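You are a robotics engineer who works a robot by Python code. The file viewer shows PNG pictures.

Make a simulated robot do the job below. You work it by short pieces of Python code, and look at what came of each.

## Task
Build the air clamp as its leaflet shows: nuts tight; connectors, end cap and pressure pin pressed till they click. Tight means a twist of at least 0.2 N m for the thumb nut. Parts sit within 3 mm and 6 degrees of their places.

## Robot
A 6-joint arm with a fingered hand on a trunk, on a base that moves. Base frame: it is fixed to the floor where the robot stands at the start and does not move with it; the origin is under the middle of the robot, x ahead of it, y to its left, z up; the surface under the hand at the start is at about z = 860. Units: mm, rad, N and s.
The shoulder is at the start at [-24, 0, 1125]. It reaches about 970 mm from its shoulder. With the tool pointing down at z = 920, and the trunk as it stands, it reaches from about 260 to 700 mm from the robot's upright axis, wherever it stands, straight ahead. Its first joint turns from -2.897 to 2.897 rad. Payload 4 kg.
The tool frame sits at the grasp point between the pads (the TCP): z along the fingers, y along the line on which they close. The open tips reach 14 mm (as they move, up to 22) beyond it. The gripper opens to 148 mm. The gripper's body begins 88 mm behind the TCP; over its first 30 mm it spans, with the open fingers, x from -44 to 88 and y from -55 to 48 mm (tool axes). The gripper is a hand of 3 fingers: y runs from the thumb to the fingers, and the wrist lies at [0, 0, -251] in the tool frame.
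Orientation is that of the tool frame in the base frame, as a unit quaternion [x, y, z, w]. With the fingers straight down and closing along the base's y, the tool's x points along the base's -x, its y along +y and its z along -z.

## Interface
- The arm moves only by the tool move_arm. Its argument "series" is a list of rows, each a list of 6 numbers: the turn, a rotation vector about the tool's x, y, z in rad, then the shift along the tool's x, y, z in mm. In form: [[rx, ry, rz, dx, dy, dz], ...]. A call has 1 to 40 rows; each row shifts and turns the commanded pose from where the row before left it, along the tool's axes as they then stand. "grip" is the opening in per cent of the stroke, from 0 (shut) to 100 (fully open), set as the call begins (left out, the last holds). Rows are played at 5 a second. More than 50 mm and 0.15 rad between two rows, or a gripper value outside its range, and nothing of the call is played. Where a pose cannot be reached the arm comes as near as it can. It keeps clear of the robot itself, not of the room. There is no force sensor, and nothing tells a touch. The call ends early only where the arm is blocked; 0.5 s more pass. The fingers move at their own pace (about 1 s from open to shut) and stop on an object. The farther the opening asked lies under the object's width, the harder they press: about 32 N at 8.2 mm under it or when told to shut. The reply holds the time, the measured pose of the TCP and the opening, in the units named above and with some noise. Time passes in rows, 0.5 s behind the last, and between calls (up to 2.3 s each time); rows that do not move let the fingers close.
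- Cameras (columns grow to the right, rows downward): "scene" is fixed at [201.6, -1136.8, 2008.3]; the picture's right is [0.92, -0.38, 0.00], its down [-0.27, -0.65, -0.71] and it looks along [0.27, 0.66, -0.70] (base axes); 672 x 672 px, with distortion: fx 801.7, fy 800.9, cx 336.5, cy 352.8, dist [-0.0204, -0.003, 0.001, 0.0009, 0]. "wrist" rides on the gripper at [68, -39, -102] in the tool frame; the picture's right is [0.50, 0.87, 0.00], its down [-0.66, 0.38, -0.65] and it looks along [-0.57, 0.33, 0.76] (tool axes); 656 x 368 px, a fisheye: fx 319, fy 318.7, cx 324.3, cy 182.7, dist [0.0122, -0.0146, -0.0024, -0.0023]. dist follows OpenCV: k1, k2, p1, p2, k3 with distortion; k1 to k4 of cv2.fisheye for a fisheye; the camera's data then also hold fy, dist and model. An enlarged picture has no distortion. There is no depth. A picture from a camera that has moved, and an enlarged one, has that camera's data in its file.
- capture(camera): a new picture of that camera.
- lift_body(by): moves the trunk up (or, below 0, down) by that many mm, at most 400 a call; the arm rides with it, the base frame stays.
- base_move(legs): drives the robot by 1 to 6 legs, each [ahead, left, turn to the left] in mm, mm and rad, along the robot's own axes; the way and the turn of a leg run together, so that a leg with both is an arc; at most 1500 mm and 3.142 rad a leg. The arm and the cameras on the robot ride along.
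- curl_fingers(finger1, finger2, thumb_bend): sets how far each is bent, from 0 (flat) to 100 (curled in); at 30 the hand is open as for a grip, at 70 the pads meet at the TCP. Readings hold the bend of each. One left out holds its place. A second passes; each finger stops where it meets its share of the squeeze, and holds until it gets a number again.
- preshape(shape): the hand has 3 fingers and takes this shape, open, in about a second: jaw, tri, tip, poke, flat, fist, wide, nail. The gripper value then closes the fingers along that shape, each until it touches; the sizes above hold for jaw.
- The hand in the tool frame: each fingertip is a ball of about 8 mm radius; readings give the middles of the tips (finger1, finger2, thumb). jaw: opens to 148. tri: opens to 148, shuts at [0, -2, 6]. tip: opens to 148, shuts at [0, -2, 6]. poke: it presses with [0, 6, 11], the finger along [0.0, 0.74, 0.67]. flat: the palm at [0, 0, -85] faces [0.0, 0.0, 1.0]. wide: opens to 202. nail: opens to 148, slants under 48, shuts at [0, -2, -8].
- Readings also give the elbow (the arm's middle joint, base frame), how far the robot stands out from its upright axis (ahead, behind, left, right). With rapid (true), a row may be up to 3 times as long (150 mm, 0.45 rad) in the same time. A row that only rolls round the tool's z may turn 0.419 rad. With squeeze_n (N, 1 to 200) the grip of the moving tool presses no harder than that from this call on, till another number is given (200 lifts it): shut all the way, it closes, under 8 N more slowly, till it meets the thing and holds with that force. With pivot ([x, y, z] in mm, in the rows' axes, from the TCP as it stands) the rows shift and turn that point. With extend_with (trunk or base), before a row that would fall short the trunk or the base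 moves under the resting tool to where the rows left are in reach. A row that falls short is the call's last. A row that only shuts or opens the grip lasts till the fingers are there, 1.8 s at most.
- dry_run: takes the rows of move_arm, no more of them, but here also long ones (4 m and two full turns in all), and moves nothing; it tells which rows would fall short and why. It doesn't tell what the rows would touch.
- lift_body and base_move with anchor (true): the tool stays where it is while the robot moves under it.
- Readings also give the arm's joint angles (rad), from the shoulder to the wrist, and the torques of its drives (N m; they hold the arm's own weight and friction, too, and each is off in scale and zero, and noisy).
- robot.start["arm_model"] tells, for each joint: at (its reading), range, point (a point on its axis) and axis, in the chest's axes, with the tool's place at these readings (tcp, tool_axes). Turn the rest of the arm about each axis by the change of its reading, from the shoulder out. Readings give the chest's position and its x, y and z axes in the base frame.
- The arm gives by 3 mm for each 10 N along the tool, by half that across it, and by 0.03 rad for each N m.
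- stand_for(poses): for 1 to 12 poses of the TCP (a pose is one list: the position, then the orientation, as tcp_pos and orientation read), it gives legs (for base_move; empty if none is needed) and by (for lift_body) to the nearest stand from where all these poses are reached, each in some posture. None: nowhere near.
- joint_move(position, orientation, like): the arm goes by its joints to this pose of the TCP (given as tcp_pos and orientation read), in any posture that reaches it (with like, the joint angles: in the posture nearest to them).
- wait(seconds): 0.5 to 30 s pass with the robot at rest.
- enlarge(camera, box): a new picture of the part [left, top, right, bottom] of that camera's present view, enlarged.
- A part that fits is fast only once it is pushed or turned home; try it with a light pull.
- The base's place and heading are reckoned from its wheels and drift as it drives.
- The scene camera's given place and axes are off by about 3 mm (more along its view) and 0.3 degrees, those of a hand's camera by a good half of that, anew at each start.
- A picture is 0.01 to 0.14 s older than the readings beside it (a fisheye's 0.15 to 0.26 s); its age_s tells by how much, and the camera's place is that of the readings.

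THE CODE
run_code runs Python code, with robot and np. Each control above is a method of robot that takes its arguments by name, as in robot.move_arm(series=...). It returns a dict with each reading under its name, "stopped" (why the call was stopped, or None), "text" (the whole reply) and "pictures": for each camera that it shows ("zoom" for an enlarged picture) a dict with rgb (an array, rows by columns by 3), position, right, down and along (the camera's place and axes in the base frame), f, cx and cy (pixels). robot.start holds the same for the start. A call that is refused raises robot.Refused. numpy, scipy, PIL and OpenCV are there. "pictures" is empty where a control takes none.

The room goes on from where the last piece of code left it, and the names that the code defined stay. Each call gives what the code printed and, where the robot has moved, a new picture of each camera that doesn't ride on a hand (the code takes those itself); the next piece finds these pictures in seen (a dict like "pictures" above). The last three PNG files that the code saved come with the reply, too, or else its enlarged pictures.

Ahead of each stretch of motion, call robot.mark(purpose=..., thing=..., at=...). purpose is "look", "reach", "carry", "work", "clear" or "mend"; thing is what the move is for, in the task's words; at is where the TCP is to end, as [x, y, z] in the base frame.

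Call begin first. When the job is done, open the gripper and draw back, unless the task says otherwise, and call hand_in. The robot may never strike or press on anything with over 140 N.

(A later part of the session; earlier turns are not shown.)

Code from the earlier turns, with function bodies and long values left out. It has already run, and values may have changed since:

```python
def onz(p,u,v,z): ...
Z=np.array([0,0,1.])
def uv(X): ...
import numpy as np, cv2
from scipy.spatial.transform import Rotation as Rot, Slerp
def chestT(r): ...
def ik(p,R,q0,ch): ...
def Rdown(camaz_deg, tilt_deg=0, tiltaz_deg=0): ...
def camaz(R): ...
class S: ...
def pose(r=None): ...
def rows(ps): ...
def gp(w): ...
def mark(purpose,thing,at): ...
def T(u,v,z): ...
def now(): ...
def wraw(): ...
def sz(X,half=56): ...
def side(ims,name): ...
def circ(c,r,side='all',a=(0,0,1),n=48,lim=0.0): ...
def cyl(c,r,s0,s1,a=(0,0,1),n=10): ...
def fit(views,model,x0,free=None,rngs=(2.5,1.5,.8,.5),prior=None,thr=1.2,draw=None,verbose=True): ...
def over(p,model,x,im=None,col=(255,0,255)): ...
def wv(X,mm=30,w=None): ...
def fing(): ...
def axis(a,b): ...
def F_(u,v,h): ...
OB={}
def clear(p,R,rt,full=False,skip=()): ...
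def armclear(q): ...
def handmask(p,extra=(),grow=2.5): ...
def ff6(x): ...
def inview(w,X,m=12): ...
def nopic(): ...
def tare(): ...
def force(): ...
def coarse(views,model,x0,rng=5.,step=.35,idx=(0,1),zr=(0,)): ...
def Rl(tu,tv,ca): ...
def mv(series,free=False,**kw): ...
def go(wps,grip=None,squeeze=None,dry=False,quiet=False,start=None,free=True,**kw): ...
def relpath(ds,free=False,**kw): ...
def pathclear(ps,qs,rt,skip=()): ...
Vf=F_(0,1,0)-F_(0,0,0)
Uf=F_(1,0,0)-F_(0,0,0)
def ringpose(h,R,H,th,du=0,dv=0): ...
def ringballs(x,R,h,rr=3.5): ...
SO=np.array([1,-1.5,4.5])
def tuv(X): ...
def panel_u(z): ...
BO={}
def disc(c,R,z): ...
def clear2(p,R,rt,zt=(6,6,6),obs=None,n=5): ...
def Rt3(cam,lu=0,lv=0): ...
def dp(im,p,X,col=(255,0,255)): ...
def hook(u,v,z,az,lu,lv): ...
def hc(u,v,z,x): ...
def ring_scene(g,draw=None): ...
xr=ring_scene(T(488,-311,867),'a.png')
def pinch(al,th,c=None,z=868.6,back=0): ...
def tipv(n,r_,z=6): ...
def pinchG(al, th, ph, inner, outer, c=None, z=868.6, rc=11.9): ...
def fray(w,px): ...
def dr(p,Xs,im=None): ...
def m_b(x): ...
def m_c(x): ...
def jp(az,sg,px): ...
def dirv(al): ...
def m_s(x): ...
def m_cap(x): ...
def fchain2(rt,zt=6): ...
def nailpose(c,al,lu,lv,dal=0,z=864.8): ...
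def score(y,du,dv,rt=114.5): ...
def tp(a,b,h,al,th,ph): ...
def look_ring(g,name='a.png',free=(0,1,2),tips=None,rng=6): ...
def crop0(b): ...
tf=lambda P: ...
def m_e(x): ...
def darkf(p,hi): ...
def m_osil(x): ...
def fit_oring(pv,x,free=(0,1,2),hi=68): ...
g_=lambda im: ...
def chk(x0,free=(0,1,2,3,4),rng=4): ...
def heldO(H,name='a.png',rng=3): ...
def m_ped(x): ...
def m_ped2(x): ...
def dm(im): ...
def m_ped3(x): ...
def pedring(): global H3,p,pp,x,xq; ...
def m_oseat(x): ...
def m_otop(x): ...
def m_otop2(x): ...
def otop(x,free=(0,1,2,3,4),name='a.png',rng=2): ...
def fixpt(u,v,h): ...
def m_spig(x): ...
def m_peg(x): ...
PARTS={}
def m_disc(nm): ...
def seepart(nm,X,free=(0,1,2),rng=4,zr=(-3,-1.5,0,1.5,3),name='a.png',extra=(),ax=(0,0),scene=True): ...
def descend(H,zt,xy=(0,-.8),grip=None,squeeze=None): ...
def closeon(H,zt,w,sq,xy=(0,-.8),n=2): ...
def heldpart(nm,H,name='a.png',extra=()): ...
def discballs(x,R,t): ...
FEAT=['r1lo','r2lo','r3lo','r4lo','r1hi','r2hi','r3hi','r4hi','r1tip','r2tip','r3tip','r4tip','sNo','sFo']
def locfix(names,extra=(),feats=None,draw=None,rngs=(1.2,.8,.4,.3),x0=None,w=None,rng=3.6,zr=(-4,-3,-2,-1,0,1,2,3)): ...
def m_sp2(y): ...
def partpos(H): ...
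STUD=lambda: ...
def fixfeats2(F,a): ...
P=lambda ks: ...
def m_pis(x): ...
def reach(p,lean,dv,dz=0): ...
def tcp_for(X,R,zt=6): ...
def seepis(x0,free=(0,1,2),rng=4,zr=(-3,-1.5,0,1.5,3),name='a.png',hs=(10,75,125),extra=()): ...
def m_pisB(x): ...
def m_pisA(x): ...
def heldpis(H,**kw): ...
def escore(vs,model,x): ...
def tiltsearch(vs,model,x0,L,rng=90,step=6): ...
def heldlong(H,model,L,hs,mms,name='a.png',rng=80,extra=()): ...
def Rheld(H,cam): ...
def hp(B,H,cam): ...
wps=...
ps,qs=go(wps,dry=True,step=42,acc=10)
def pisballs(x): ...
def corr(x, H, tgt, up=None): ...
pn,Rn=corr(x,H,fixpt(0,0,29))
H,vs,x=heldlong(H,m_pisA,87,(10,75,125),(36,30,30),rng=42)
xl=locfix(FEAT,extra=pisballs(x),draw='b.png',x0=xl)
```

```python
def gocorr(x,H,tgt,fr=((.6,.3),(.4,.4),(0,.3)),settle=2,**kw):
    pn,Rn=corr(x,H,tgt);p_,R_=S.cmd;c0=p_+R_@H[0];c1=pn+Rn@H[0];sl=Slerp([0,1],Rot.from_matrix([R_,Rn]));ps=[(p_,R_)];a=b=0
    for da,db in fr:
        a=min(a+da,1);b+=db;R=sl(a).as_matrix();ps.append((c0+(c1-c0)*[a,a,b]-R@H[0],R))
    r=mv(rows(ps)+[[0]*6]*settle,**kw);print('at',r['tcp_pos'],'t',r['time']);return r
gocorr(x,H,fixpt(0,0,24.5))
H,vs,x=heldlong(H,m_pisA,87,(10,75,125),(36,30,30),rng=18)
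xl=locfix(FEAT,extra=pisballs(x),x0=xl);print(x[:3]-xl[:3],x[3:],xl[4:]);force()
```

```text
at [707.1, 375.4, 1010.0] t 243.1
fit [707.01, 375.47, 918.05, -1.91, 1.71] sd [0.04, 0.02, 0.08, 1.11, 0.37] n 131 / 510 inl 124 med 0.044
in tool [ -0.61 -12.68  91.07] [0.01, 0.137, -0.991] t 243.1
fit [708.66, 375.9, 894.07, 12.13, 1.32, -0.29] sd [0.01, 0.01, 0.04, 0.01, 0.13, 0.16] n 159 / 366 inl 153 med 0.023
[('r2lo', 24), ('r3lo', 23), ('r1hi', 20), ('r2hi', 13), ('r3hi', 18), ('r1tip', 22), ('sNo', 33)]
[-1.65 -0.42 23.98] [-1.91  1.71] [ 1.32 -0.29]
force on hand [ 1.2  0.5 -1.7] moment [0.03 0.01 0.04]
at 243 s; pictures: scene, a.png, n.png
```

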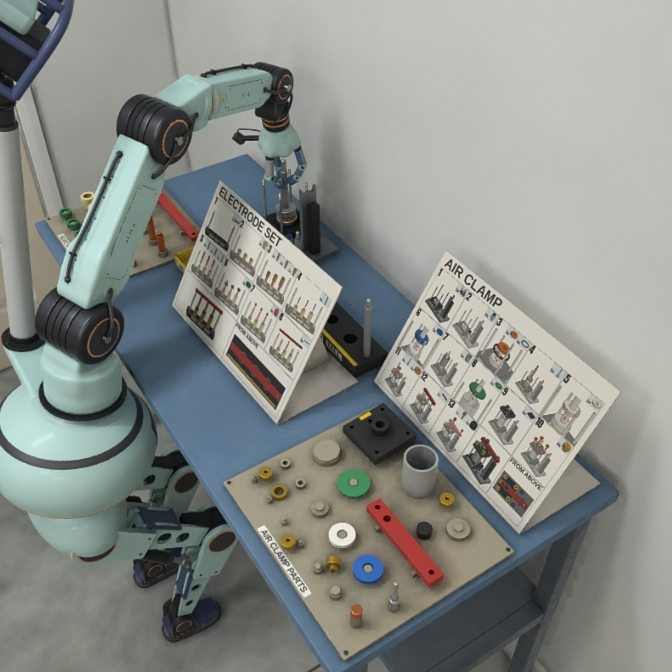

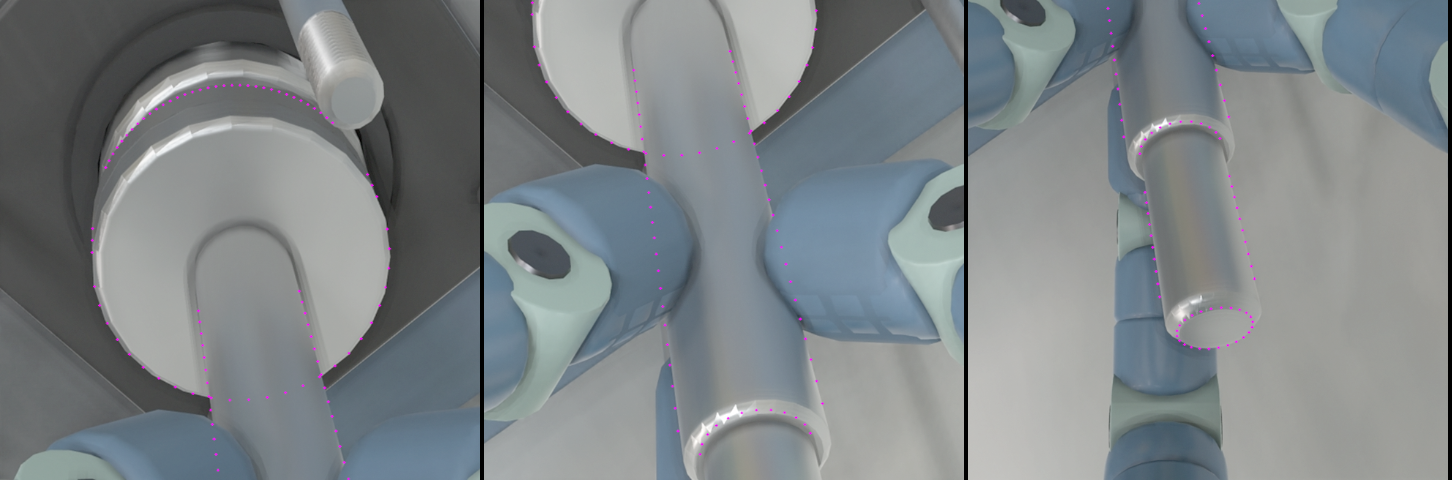

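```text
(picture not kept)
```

```python
relpath([[1.0,.25,-1.2],[.3,.1,-2.6],[0,0,-2.4],[0,0,-1.6],[0,0,0]]);force()
H,vs,x=heldlong(H,m_pisA,87,(10,75,125),(36,30,30),rng=18)
xl=locfix(FEAT,extra=pisballs(x),x0=xl);print(x[:3]-xl[:3],x[3:],xl[4:])
side([g_(sz(fixpt(0,0,20)-SO,26)['rgb'])],'b.png');nopic()
```

```text
at [708.3, 375.3, 1002.6] w 21.9 t 244.2
force on hand [0.5 0.8 3. ] moment [-0.03 -0.02 -0.  ]
fit [708.51, 375.69, 911.09, -4.03, -2.12] sd [0.05, 0.03, 0.1, 1.53, 0.49] n 130 / 510 inl 120 med 0.051
in tool [ -0.45 -12.14  90.7 ] [0.008, 0.132, -0.991] t 244.2
fit [708.5, 375.07, 892.9, 12.25, 0.74, 0.12] sd [0.01, 0.01, 0.03, 0.01, 0.1, 0.13] n 148 / 366 inl 142 med 0.018
[('r2lo', 24), ('r3lo', 23), ('r1hi', 20), ('r2hi', 9), ('r3hi', 14), ('r1tip', 17), ('sNo', 35)]
[ 0.    0.63 18.19] [-4.03 -2.12] [0.74 0.12]
at 244 s; pictures: scene, a.png, b.png, n.png
```

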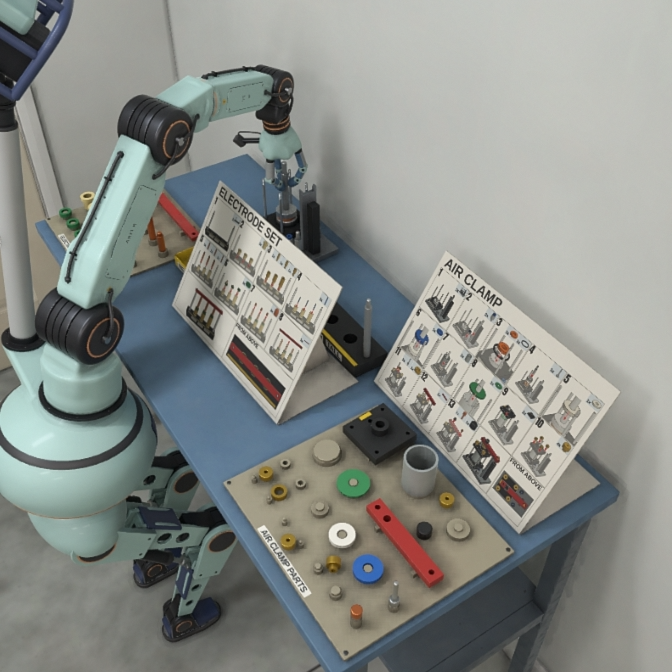

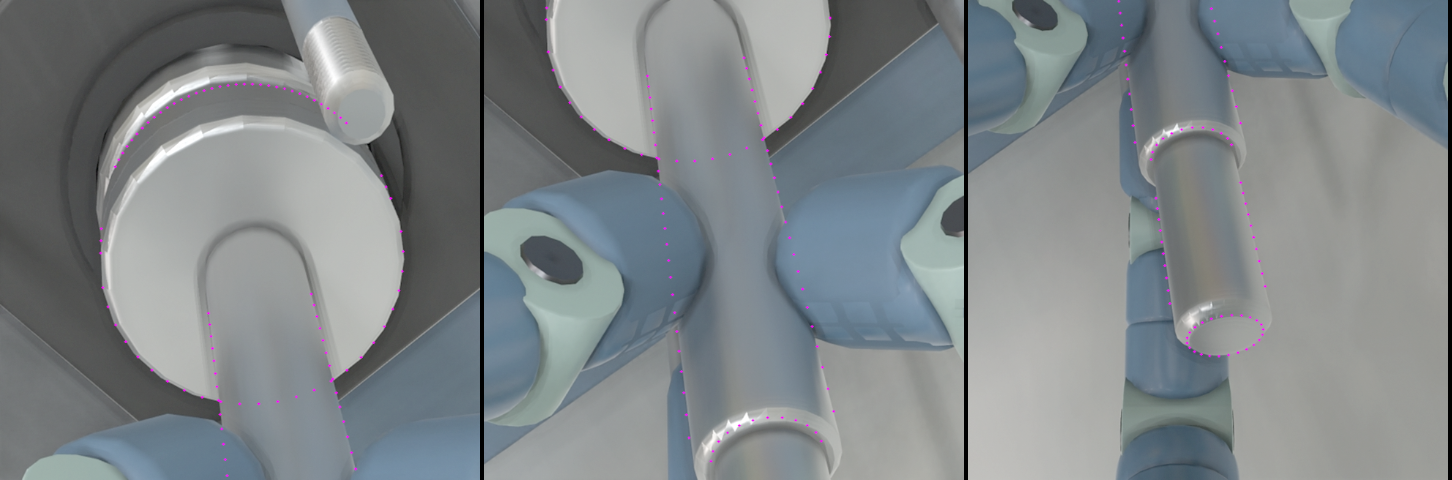

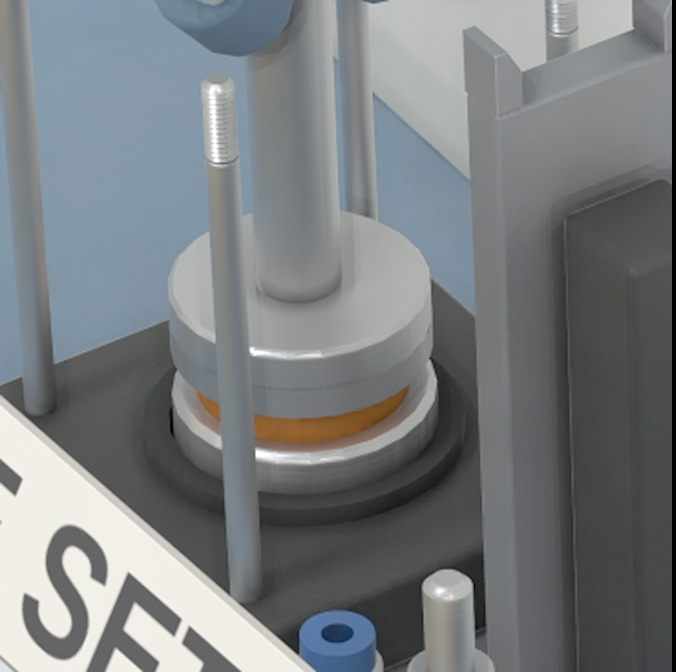

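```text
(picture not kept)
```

```python
def back_wps(hov,Rg,zc=1182,z1=1090):
    p_,R_=S.cmd;ca0=(camaz(R_)+25)%360-25;ca1=(camaz(Rg)+100)%360-100;Rm=lambda t:Rdown(ca0+(ca1-ca0)*t);u_,v_=uv(hov)
    z1=max(z1,p_[2]+25)
    return [(np.r_[p_[:2],z1],R_),(np.r_[p_[:2],z1+35]-Uf*45-Vf*25,Rm(.05)),(T(610,60,zc),Rm(.25)),(T(550,-330,zc+3),Rm(.7)),(T(u_*.85+550*.15,min(v_*.85-330*.15,-425),1065),Rg),(hov+Z*55,Rg),(hov,Rg)]
mark('clear','piston rod',S.cmd[0]+Z*90)
mv([[0]*6],grip=gp(34));fing()
Rg=Rdown(132);hov=PARTS['white'][:3]+Z*42
wps=back_wps(hov,Rg)
ps,qs=go(wps,dry=True,blend=25);pathclear(ps,qs,28)
assert min(armclear(q) for q in qs)>25
mark('reach','white washer',hov)
go(wps,grip=gp(57),blend=25);now();tare()
H,pv,x=seepart('white',PARTS['white'][:3],rng=5)
side([g_(sz(F_(0,0,70)-SO,44)['rgb'])],'b.png');nopic()
```

```text
tips [[20.4, 12.2, 5.9], [-20.7, 11.7, 6.1], [0.7, -24.5, 5.8]] centre [ 0.  -0.5  5.9] r 24.0 w 33.4 [61.0, 61.0, 61.0]
ik err 0.0 margins [1.58, 1.35, 0.96, 2.66, 0.37, 1.63] end [1.27, 0.64, 0.0, 1.31, 0.2, 1.14, -1.38] rows 28
every row is in reach
min clear (7.6, 'r4', 'f2') at row 0 of 28 | leaflet 43.8 at 11
at [ 487.8 -475.6  923.8] err [ 0.3 -0.7 -1.2] rot err [-1.0, -2.0, 0.0] cmd err [ 0.1 -0.1 -0.1] w 56.6 t 251.6
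fit [485.46, -475.14, 883.46, 0.0, 0.0] sd [0.01, 0.01, 0.02] n 205 / 205 inl 204 med 0.020
in tool [ 1.08 -2.29 40.64] [-0.0, 0.001, -1.0] t 252.1
at 252 s; pictures: scene, a.png, b.png, n.png
```

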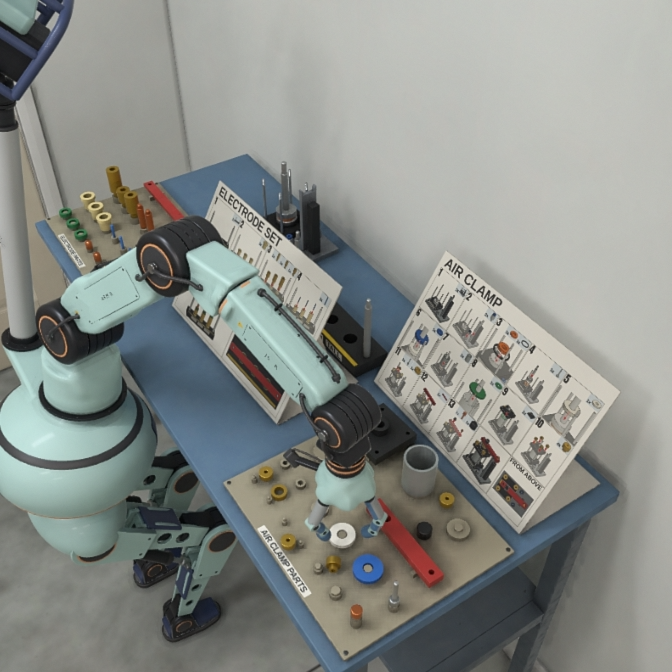

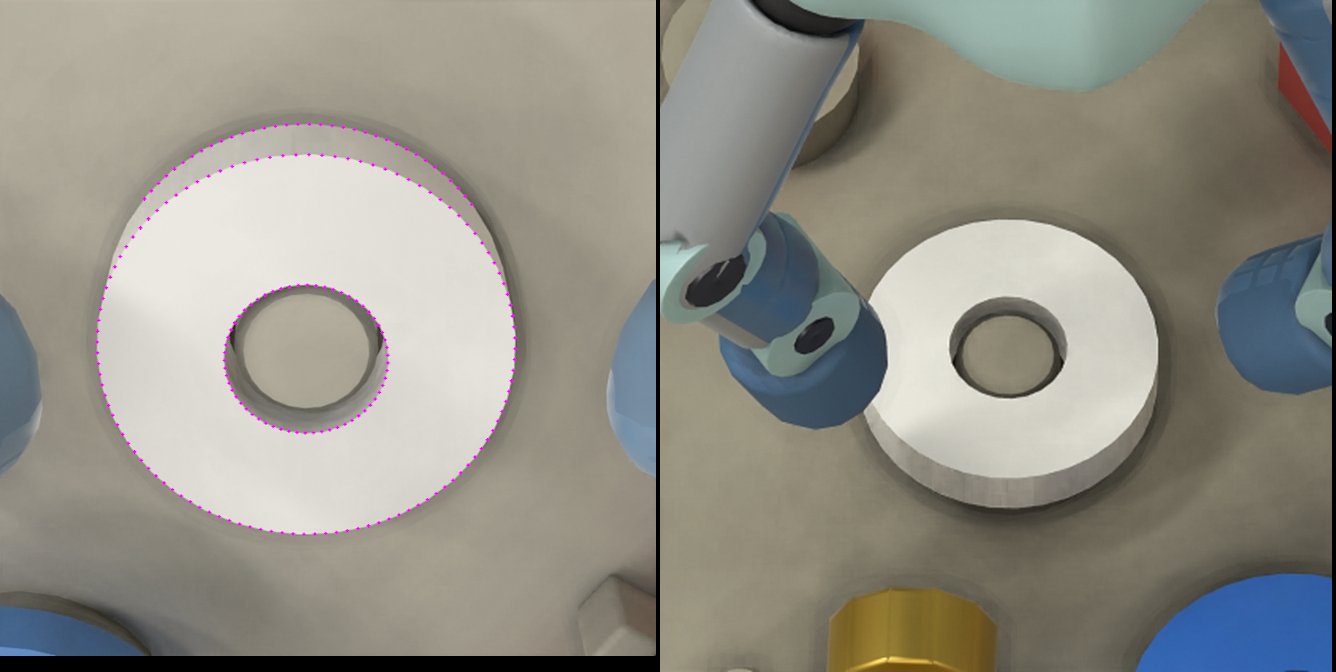

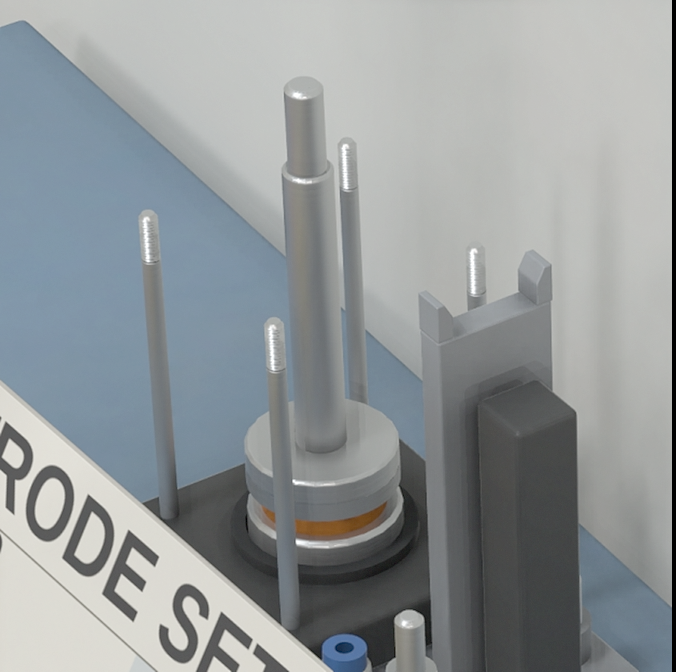

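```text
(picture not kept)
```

```python
def descend(H,zt,xy=(0,-.3),grip=None,squeeze=None):
    d=H[0]-np.array([*xy,zt])
    return mv([[0,0,0]+list(d*[a_,a_,b_]) for a_,b_ in ((.45,.17),(.4,.28),(.15,.28),(0,.18),(0,.09),(0,0),(0,0))],grip=grip,squeeze_n=squeeze)
def closeon(H,zt,w,sq,xy=(0,-.3),n=2,tol=.9):
    d=H[0]-np.array([*xy,zt]);d=d*(np.abs(d)>tol)*.8
    r=mv([[0,0,0]+list(d)]+[[0]*6]*n,grip=gp(w),squeeze_n=sq);fing()
mark('reach','white washer',x[:3]+Z*2.5)
descend(H,2.5);force()
H,pv,x=seepart('white',x[:3],name=None)
assert np.abs(H[0]-[0,-.3,2.5]).max()<2.8
closeon(H,2.5,39.5,3.5)
H,pv,x=seepart('white',x[:3],free=range(5),rng=2)
```

```text
force on hand [ 0.8 -0.6  0.3] moment [0.17 0.14 0.08]
fit [485.61, -477.45, 883.33, 0.0, 0.0] sd [0.01, 0.01, 0.01] n 197 / 205 inl 197 med 0.017
in tool [-1.58  0.89  3.78] [-0.001, 0.001, -1.0] t 253.5
tips [[24.4, 13.9, 4.9], [-24.0, 13.9, 4.8], [-0.9, -28.9, 6.2]] centre [ 0.2 -0.7  5.3] r 28.2 w 43.2 [59.0, 59.0, 58.0]
fit [487.29, -476.71, 884.33, -1.75, 1.65] sd [0.01, 0.01, 0.02, 0.5, 0.5] n 163 / 205 inl 163 med 0.015
in tool [-1.11  0.86  2.37] [-0.0, 0.0, -1.0] t 254.4
at 254 s; pictures: scene, a.png, n.png
```

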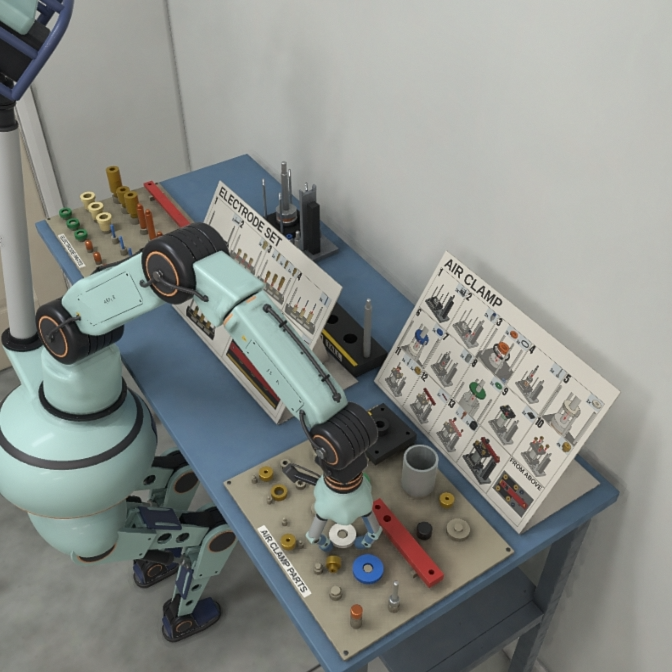

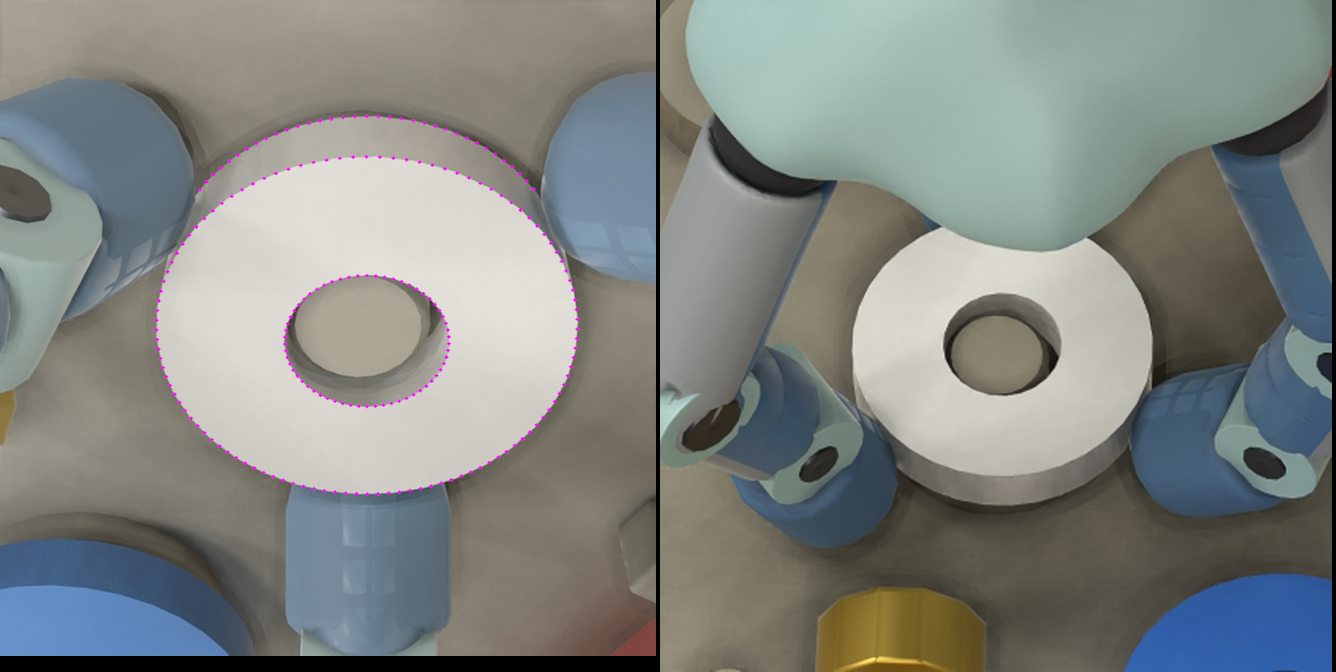

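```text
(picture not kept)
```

```python
OB['rod']=np.array([(0,0,h,8) for h in np.arange(31,129,2.)]+[(0,0,h,6) for h in np.arange(129,153,2.)])
def carry_wps(pt,Rt,z0=1130,zc=1195,lift=45,up=42):
    p_,R_=S.cmd;Rm=lambda t:Rdown(ca0+(ca1-ca0)*t)
    ca0=(camaz(R_)+100)%360-100;ca1=(camaz(Rt)+25)%360-25;u_,v_=uv(p_)
    o=[(p_+Z*lift,R_),(T(u_*.6+520*.4,min(v_*.7-330*.3,-380),z0),Rm(.1)),(T(552,-290,zc+6),Rm(.35)),(T(615,60,zc),Rm(.75))]
    return o+[(pt+Z*up-Uf*18-Vf*10,Rt),(pt,Rt)]
def to_rod(nm,H,label,hb=167):
    global xl,xr
    t=PARTS[nm][5];Rt=Rl(0,0,120);pt,_=ringpose(hb,Rt,H,t)
    wps=carry_wps(pt,Rt)
    ps,qs=go(wps,dry=True,step=44,acc=14,blend=30);pathclear(ps,qs,PARTS[nm][3]+6.5)
    assert min(armclear(q) for q in qs)>25
    mark('carry',label,pt)
    go(wps,step=44,acc=14,blend=30);now();fing();tare()
    return rodlook(nm,H)
def m_rod(x):
    c=x[:3];a=axis(x[3],x[4])
    return [circ(c+a*13.9,23.2,'all',a,n=70),cyl(c,8,30,107,a,n=30),cyl(c,6,116,135,a,n=12),circ(c+a*140.5,4.6,'all',a,n=24),circ(c+a*111.2,6,'near',a,n=24)]
def rodlook(nm,H,disc=True,ex=()):
    global xl,xr
    H,pv,x=heldpart(nm,H,name=None);R,ri,t=PARTS[nm][3:6];eb=discballs(x,R,t)+list(ex)
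    xl=locfix(FEAT,extra=eb+[(F_(0,0,h),9) for h in range(30,158,5)])
    w=wraw();x0=np.r_[fixpt(0,0,17.6),0,0]
    vs=[handmask(wv(fixpt(0,0,h),mm=m_,w=w),eb,grow=0) for h,m_ in ((45,40),(100,28),(140,24)) if inview(w,fixpt(0,0,h))]
    m=m_rod if disc else (lambda x:m_rod(x)[1:])
    xr=fit(vs,m,coarse(vs,m,x0,rng=1.5,step=.25),rngs=(.8,.5,.3),prior=lambda y:[(y[2]-x0[2])*.5,y[3]*.02,y[4]*.02,*((y[:2]-x0[:2])*.05)])
    h=x[2]-t-xl[2];rp=xr[:3]+axis(xr[3],xr[4])*(min(h,158)-17.6)
    print('rod base off',(xr[:3]-x0[:3]).round(2),'washer bottom h %.1f'%h,'off rod',(x[:3]-axis(x[3],x[4])*t-rp)[:2].round(2))
    side([cv2.resize(g_(over(pv,m_disc(nm),x)),(480,480))]+[cv2.resize(g_(over(v,m,xr)),(480,480)) for v in vs],'a.png');nopic()
    return H,x
H,x=to_rod('white',H,'white washer')
```

```text
ik err 0.0 margins [1.59, 1.36, 0.81, 2.66, 0.34, 1.62] end [-0.43, 0.55, 0.0, 0.85, -0.08, 1.57, 0.39] rows 28
every row is in reach
min clear (18.9, 'rod', 'f2') at row 28 of 28 | leaflet 57.5 at 19
at [ 709.   374.7 1072.6] err [ 3.6 -0.9  1.7] rot err [-3.0, -0.0, -3.0] cmd err [ 0.3 -0.2  0.1] w 41.2 t 260.5
tips [[24.4, 13.9, 6.3], [-24.0, 13.9, 4.8], [0.6, -28.2, 5.9]] centre [ 0.2 -0.2  5.7] r 28.0 w 41.2 [59.0, 59.0, 59.0]
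fit [710.43, 373.07, 1071.01, -6.83, 6.76] sd [0.01, 0.01, 0.02, 0.63, 0.63] n 161 / 205 inl 161 med 0.018
in tool [-1.61  1.11  1.89] [0.007, -0.004, -1.0] t 261.0
fit [706.69, 374.16, 893.44, 12.19, 0.86, 0.45] sd [0.02, 0.01, 0.03, 0.01, 0.12, 0.17] n 175 / 310 inl 165 med 0.023
[('r2lo', 24), ('r3lo', 24), ('r4lo', 10), ('r2hi', 20), ('r3hi', 20), ('r2tip', 35), ('r3tip', 4), ('r4tip', 8), ('sNo', 24)]
fit [707.01, 374.54, 912.84, -3.74, 2.9] sd [0.02, 0.03, 0.07, 0.17, 0.15] n 288 / 570 inl 248 med 0.026
rod base off [0.31 0.39 1.8 ] washer bottom h 169.5 off rod [ 4.01 -1.94]
at 261 s; pictures: scene, a.png, n.png
```

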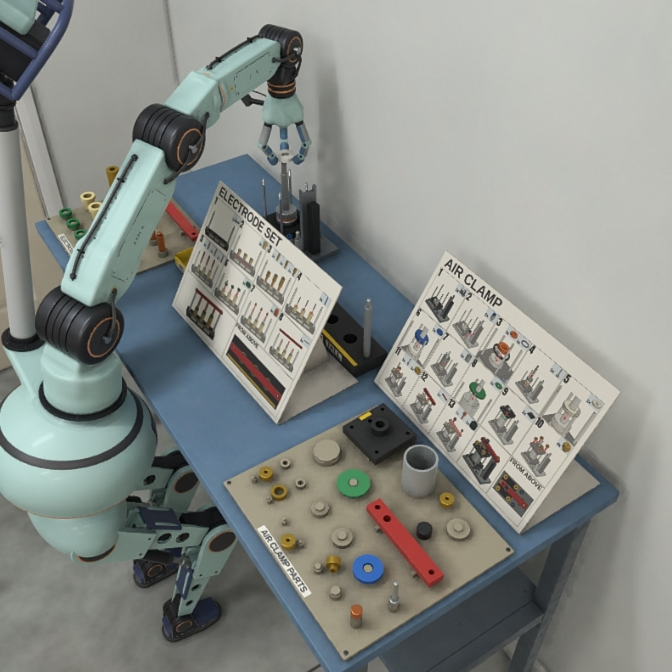

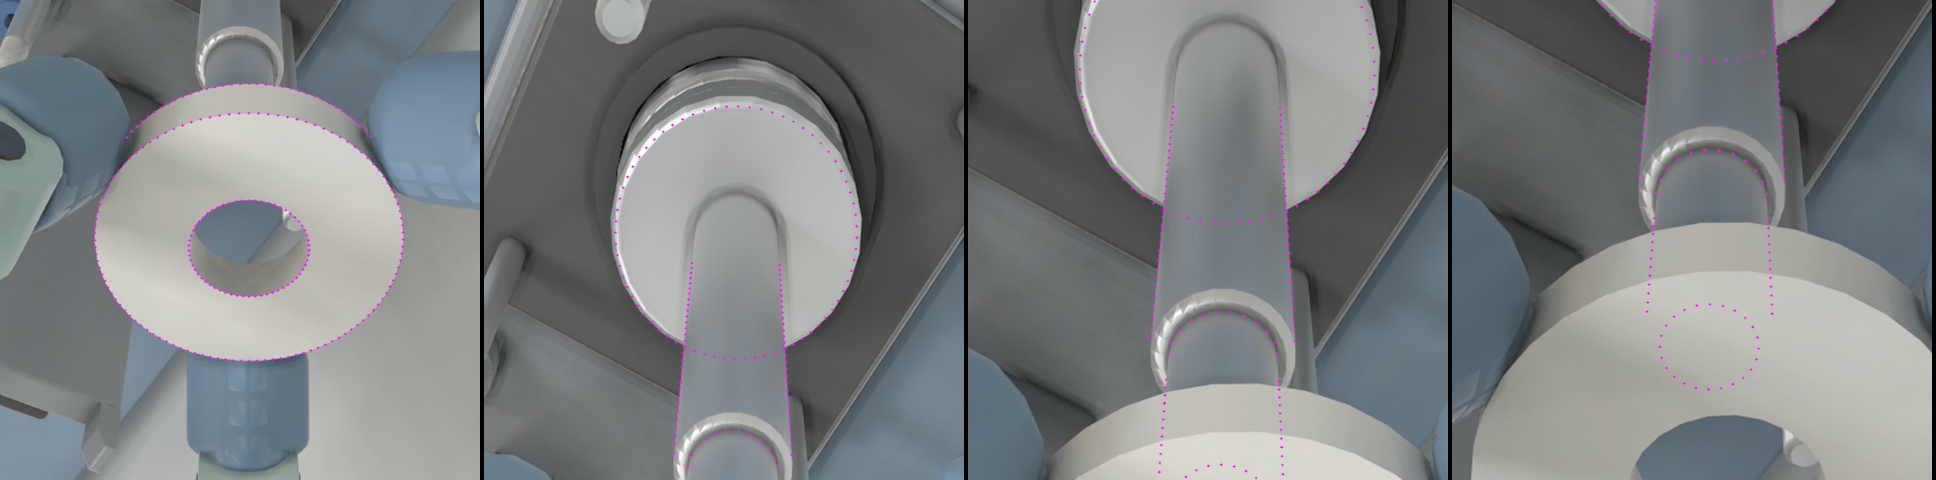

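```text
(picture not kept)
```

```python
def rodstep(nm,H,x,hb,k=.6,fr=((.8,.15),(.2,.3),(0,.33),(0,.22))):
    t=PARTS[nm][5];err=pose()[0]-S.cmd[0]
    rp=xr[:3]+axis(xr[3],xr[4])*(hb+t-17.6);rp[2]=xl[2]+hb+t
    return gocorr(x,H,rp+k*err,fr=fr)
rodstep('white',H,x,135);force()
H,x=rodlook('white',H)
```

```text
at [705.2, 377.6, 1039.2] t 262.2
force on hand [-0.3  0.1 -0. ] moment [-0.05 -0.06  0.02]
fit [706.62, 376.28, 1037.28, -2.86, -3.99] sd [0.01, 0.01, 0.02, 0.65, 0.64] n 149 / 205 inl 147 med 0.019
in tool [-1.61  1.11  1.9 ] [0.007, -0.004, -1.0] t 262.2
fit [706.58, 376.33, 893.52, 12.18, 2.71, -1.65] sd [0.01, 0.01, 0.03, 0.01, 0.08, 0.15] n 169 / 366 inl 163 med 0.020
[('r2lo', 24), ('r3lo', 23), ('r1hi', 20), ('r2hi', 20), ('r1tip', 33), ('r2tip', 22), ('sNo', 21)]
fit [706.32, 377.23, 913.89, 0.97, -5.11] sd [0.07, 0.07, 0.2, 1.42, 1.51] n 162 / 570 inl 130 med 0.042
rod base off [-0.23  0.95  2.77] washer bottom h 135.7 off rod [ 0.21 -0.31]
at 262 s; pictures: scene, a.png, n.png
```

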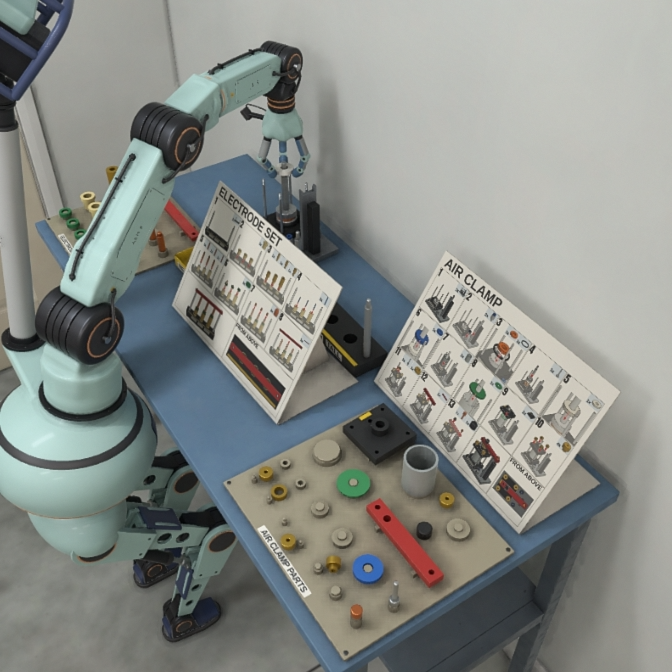

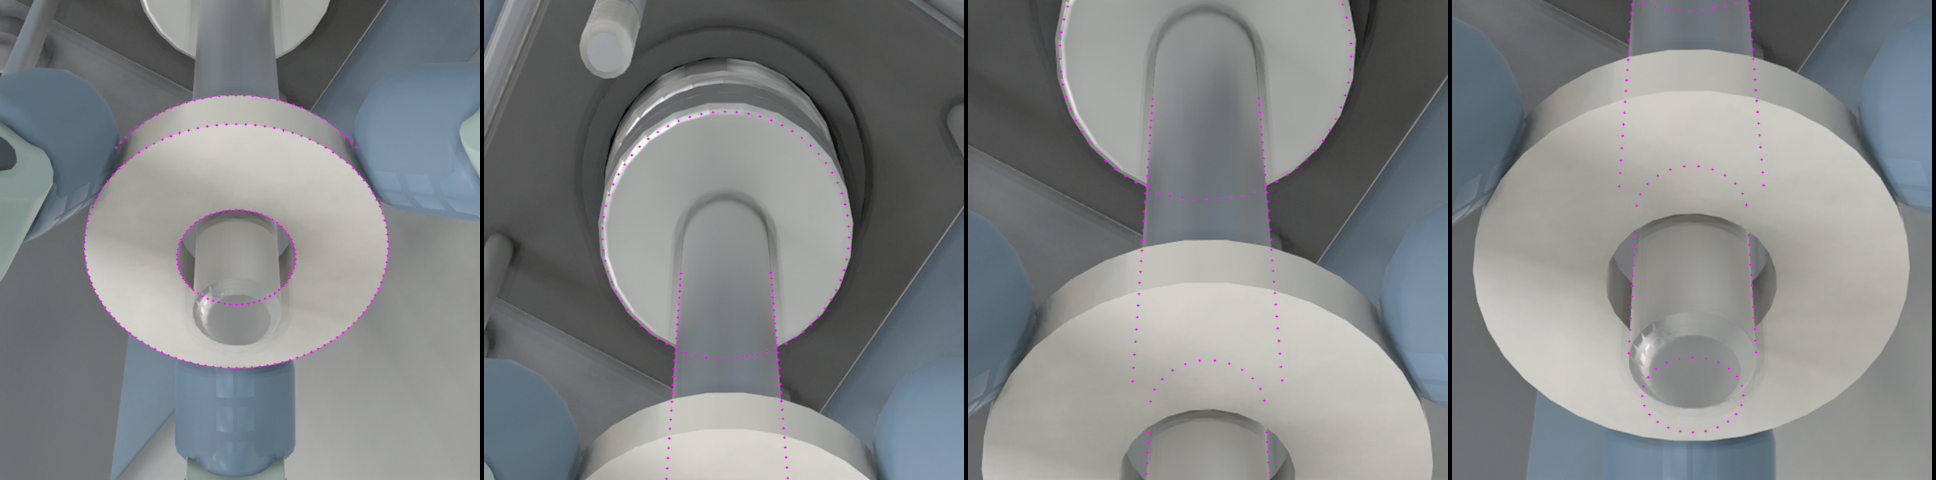

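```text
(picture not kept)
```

```python
relpath([[-.2,.2,-4],[0,0,-5],[0,0,-8],[0,0,-14],[0,0,-16],[0,0,-12],[0,0,-6],[0,0,0]]);F=force()
H2,pv,x=heldpart('white',H,name='b.png',extra=[(fixpt(0,0,h),9) for h in range(80,158,4)]+STUD())
assert F[2]<5 and abs(H2[0][2]-H[0][2])<1.5
mark('clear','white washer',S.cmd[0])
mv([[0]*6,[0]*6],grip=gp(56),squeeze_n=20)
side([g_(wv(fixpt(0,0,40),mm=42)['rgb']),g_(sz(fixpt(0,0,40)-SO,30)['rgb'])],'a.png');nopic()
```

```text
at [703.6, 375.6, 972.4] w 41.1 t 263.9
force on hand [0.6 0.2 0.3] moment [ 0.02 -0.03  0.04]
fit [705.18, 374.5, 970.57, -3.73, -2.81] sd [0.02, 0.02, 0.03, 0.9, 0.83] n 113 / 205 inl 113 med 0.022
in tool [-1.43  1.32  1.81] [0.008, -0.005, -1.0] t 263.9
at 266 s; pictures: scene, b.png, a.png, n.png
```

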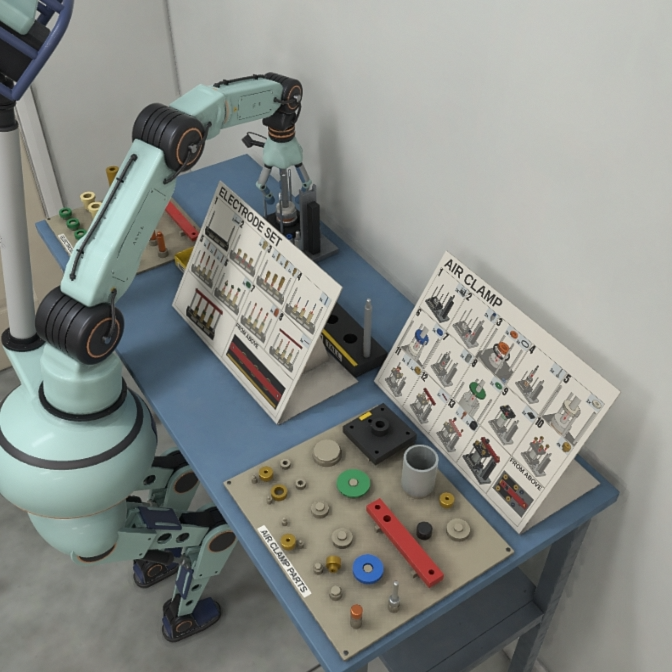

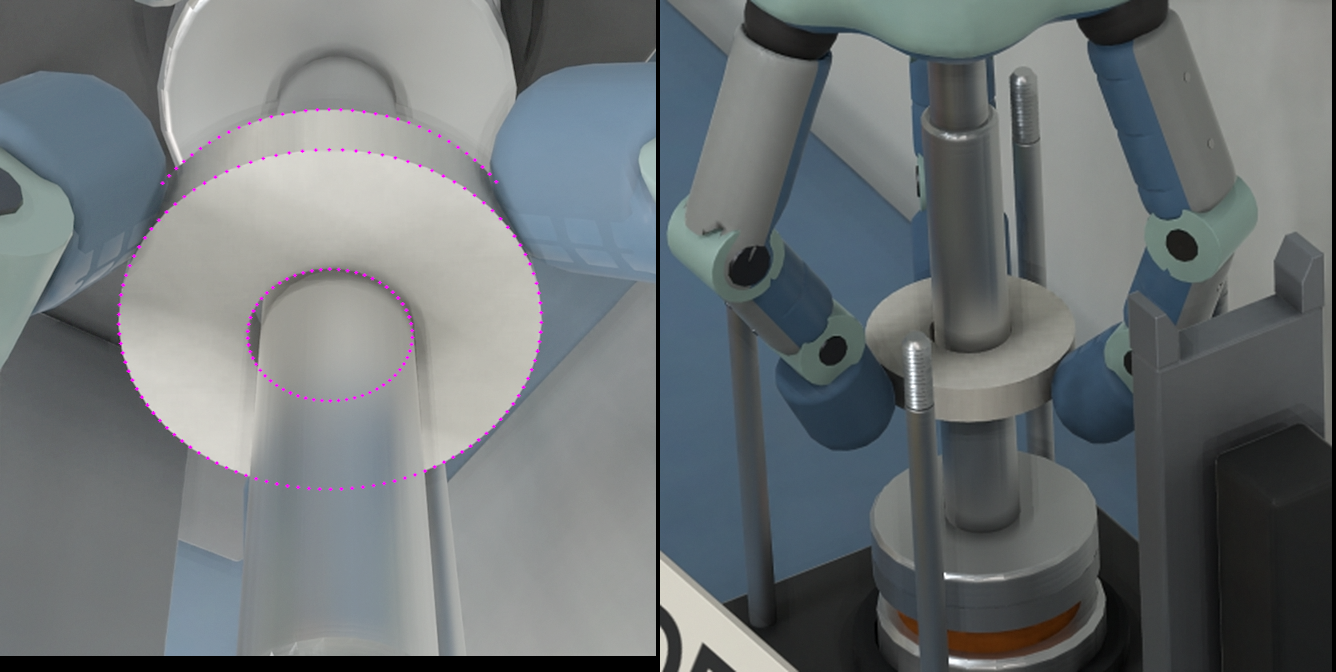

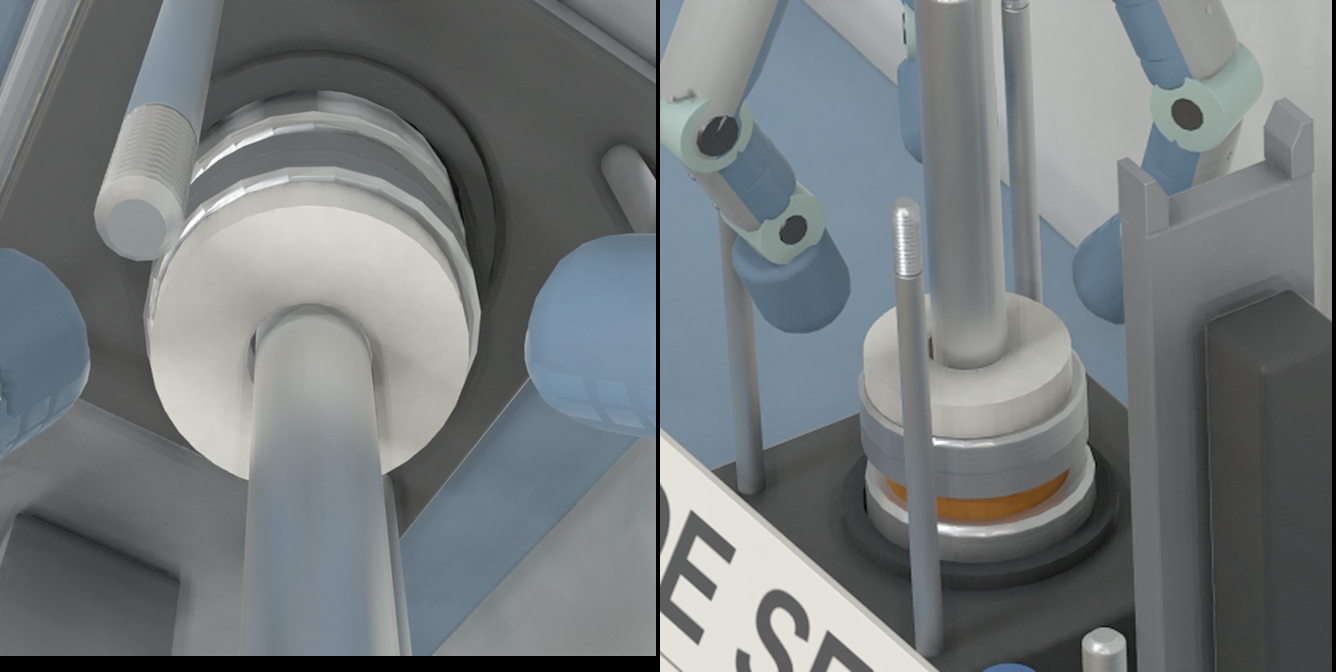

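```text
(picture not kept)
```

```python
import inspect
print(PARTS)
print(BO if len(str(BO))<4000 else str(BO)[:4000])
print(S.cmd[0],S.r['tcp_pos'],S.r['time'])
nm='blue'
Rg=Rdown(132);hov=np.array(PARTS[nm][:3])+Z*42; wps=back_wps(hov,Rg); ps,qs=go(wps,dry=True,blend=25);pathclear(ps,qs,28)
side([sz(np.array(PARTS['blue'][:3])-SO,70),sz(np.array([707,375,950.])-SO,90)],'a.png');nopic()
```

```text
{'orange': array([ 474.87, -408.32,  883.  ,   19.91,    8.59,    8.01]), 'white': array([ 487.51, -474.91,  883.  ,   21.91,    8.59,    8.03]), 'blue': array([ 501.27, -547.44,  883.  ,   24.2 ,    8.6 ,    7.99]), 'green': array([ 546.37, -385.13,  879.5 ,   28.83,    8.59,    3.96])}
{'panel': array([[ 476.23, -196.12,  863.  ,    0.  ],
       [ 472.34, -197.07,  863.  ,    0.  ],
       [ 475.52, -193.21,  863.  ,    0.  ],
       ...,
       [ 601.12,  -85.53, 1124.  ,    0.  ],
       [ 600.41,  -82.61, 1124.  ,    0.  ],
       [ 599.71,  -79.69, 1124.  ,    0.  ]], shape=(2640, 4)), 'gusset': array([[ 456.74, -115.86,  863.  ,    0.  ],
       [ 460.62, -114.91,  863.  ,    0.  ],
       [ 464.51, -113.97,  863.  ,    0.  ],
       ...,
       [ 581.94,  -85.45,  999.  ,    0.  ],
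       [ 585.82,  -84.51,  999.  ,    0.  ],
       [ 589.71,  -83.56,  999.  ,    0.  ]], shape=(1055, 4)), 'cap': array([[ 590.63, -363.77,  876.  ,    0.  ],
       [ 590.63, -363.77,  879.17,    0.  ],
       [ 590.63, -363.77,  882.33,    0.  ],
       ...,
       [ 640.3 , -317.23,  908.  ,    0.  ],
       [ 642.63, -313.39,  908.  ,    0.  ],
       [ 643.71, -309.05,  908.  ,    0.  ]], shape=(1138, 4)), 'ped': array([[ 554.7 , -303.  ,  881.  ,    0.  ],
       [ 554.51, -300.01,  881.  ,    0.  ],
       [ 553.95, -297.06,  881.  ,    0.  ],
       ...,
       [ 529.86, -306.91,  876.  ,    0.  ],
       [ 532.75, -306.44,  876.  ,    0.  ],
       [ 534.54, -304.12,  876.  ,    0.  ]], shape=(417, 4)), 'board': array([[ 458.09, -266.69,  865.5 ,    0.  ],
       [ 458.65, -269.63,  865.5 ,    0.  ],
       [ 459.21, -272.58,  865.5 ,    0.  ],
       ...,
       [ 672.8 , -271.54,  865.5 ,    0.  ],
       [ 673.36, -274.49,  865.5 ,    0.  ],
       [ 673.92, -277.43,  865.5 ,    0.  ]], shape=(1278, 4))}
[703.62 376.83 972.63] [703.6, 376.1, 972.3] 265.7
ik err 0.0 margins [1.55, 1.18, 0.73, 2.68, 0.37, 1.63] end [1.3, 0.88, 0.0, 0.87, 0.19, 1.35, -1.37] rows 30
every row is in reach
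min clear (2.5, 'r4', 'f2') at row 0 of 30 | leaflet 43.7 at 11
at 266 s; pictures: scene, a.png, n.png
```

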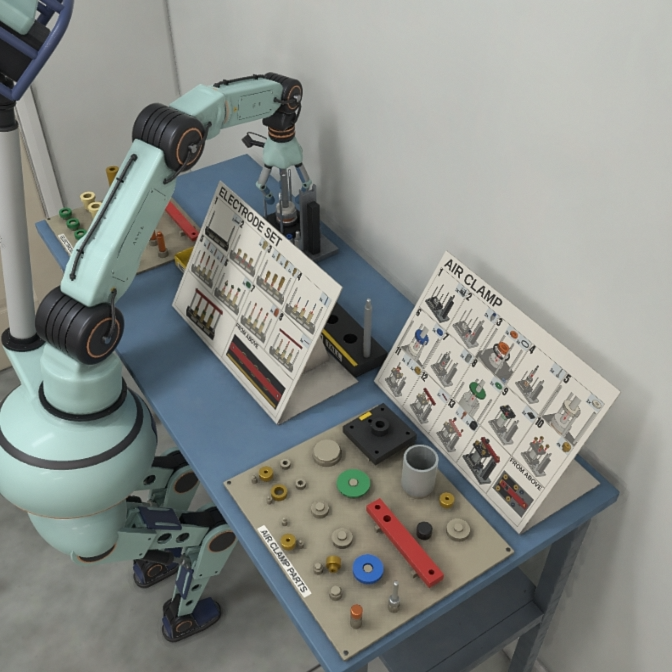

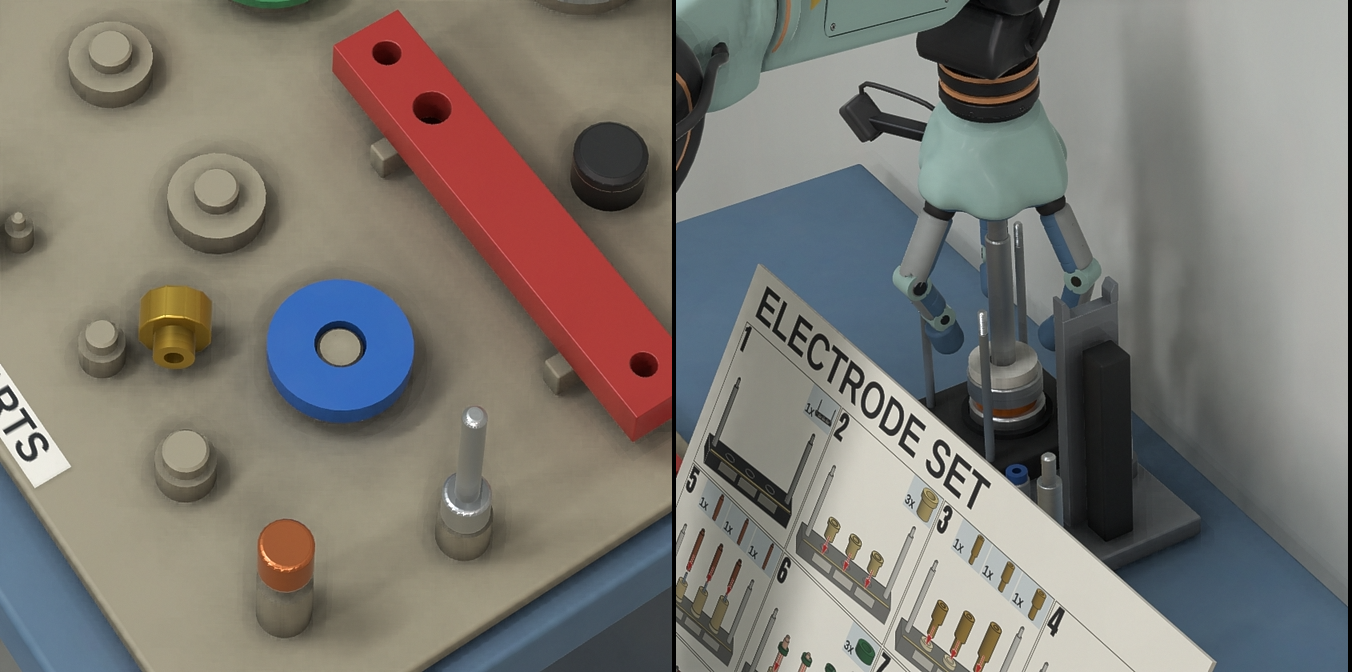

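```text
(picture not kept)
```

```python
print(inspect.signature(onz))
X=np.array(PARTS['blue'][:3])-SO
im=sz(X,70)
print(type(im), getattr(im,'shape',None))
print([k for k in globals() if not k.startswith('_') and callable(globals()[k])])
print(vars(S).keys() if hasattr(S,'__dict__') else None)
nopic()
```

```text
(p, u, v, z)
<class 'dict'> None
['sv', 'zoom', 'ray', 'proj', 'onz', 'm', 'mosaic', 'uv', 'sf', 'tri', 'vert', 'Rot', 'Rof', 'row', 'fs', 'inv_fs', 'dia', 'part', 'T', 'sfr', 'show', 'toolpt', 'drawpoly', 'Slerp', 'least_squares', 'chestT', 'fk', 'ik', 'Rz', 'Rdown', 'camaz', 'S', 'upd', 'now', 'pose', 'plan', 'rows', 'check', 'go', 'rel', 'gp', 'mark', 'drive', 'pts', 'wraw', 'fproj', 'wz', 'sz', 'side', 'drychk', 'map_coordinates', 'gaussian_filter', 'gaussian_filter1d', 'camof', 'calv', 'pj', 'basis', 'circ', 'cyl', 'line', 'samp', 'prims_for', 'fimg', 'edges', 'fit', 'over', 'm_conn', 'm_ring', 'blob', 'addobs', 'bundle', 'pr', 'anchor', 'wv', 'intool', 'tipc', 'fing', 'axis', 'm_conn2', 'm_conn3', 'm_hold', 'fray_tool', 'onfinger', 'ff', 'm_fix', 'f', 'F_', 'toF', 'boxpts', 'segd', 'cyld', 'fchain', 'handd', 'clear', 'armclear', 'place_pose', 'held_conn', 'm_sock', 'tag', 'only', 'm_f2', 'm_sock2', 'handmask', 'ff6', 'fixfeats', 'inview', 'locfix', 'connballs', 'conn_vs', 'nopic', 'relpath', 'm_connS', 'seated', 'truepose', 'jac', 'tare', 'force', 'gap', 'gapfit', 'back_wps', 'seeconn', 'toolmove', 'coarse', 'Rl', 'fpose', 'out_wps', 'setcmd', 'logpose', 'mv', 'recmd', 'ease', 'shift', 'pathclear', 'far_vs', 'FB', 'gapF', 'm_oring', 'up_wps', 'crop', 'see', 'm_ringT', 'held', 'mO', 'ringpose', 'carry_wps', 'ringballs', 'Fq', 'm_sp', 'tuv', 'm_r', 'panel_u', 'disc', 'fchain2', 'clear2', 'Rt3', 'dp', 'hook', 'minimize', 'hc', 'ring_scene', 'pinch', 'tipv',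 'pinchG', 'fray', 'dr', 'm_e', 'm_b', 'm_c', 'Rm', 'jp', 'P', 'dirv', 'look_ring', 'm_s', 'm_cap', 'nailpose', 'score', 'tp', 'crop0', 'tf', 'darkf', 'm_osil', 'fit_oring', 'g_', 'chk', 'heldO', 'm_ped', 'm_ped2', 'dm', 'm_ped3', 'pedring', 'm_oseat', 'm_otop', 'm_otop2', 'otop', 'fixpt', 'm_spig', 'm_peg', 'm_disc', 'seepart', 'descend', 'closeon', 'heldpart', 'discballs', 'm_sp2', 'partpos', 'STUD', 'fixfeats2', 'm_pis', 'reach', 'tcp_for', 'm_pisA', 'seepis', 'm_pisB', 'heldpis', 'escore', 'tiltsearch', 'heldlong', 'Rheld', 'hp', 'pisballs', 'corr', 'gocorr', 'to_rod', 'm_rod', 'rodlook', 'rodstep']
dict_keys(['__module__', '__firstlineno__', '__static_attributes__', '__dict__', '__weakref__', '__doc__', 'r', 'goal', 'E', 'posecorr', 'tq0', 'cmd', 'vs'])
at 266 s; pictures: n.png
```

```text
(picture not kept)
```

```python
for nme,(u_,v_,z_) in dict(blue=(341,344,883),ped=(185,452,881),ped2=(101,334,881),nutD=(176,312,880),gp=(474,413,938),pp=(286,542,910)).items():
    P_=onz(im,u_,v_,z_-SO[2])+SO;d=P_-PARTS['blue'][:3];print(nme,P_.round(1),np.hypot(*d[:2]).round(1),np.degrees(np.arctan2(d[1],d[0])).round())
print(SO)
```

```text
blue [ 501.5 -547.6  883. ] 0.3 -42.0
ped [ 439.4 -562.9  881. ] 63.7 -166.0
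ped2 [ 430.1 -512.7  881. ] 79.2 154.0
nutD [ 456.4 -514.1  880. ] 55.9 143.0
gp [ 515.2 -614.   938. ] 68.0 -78.0
pp [ 450.6 -617.8  910. ] 86.7 -126.0
[ 1.  -1.5  4.5]
at 266 s; pictures: none, as the robot has not moved
```

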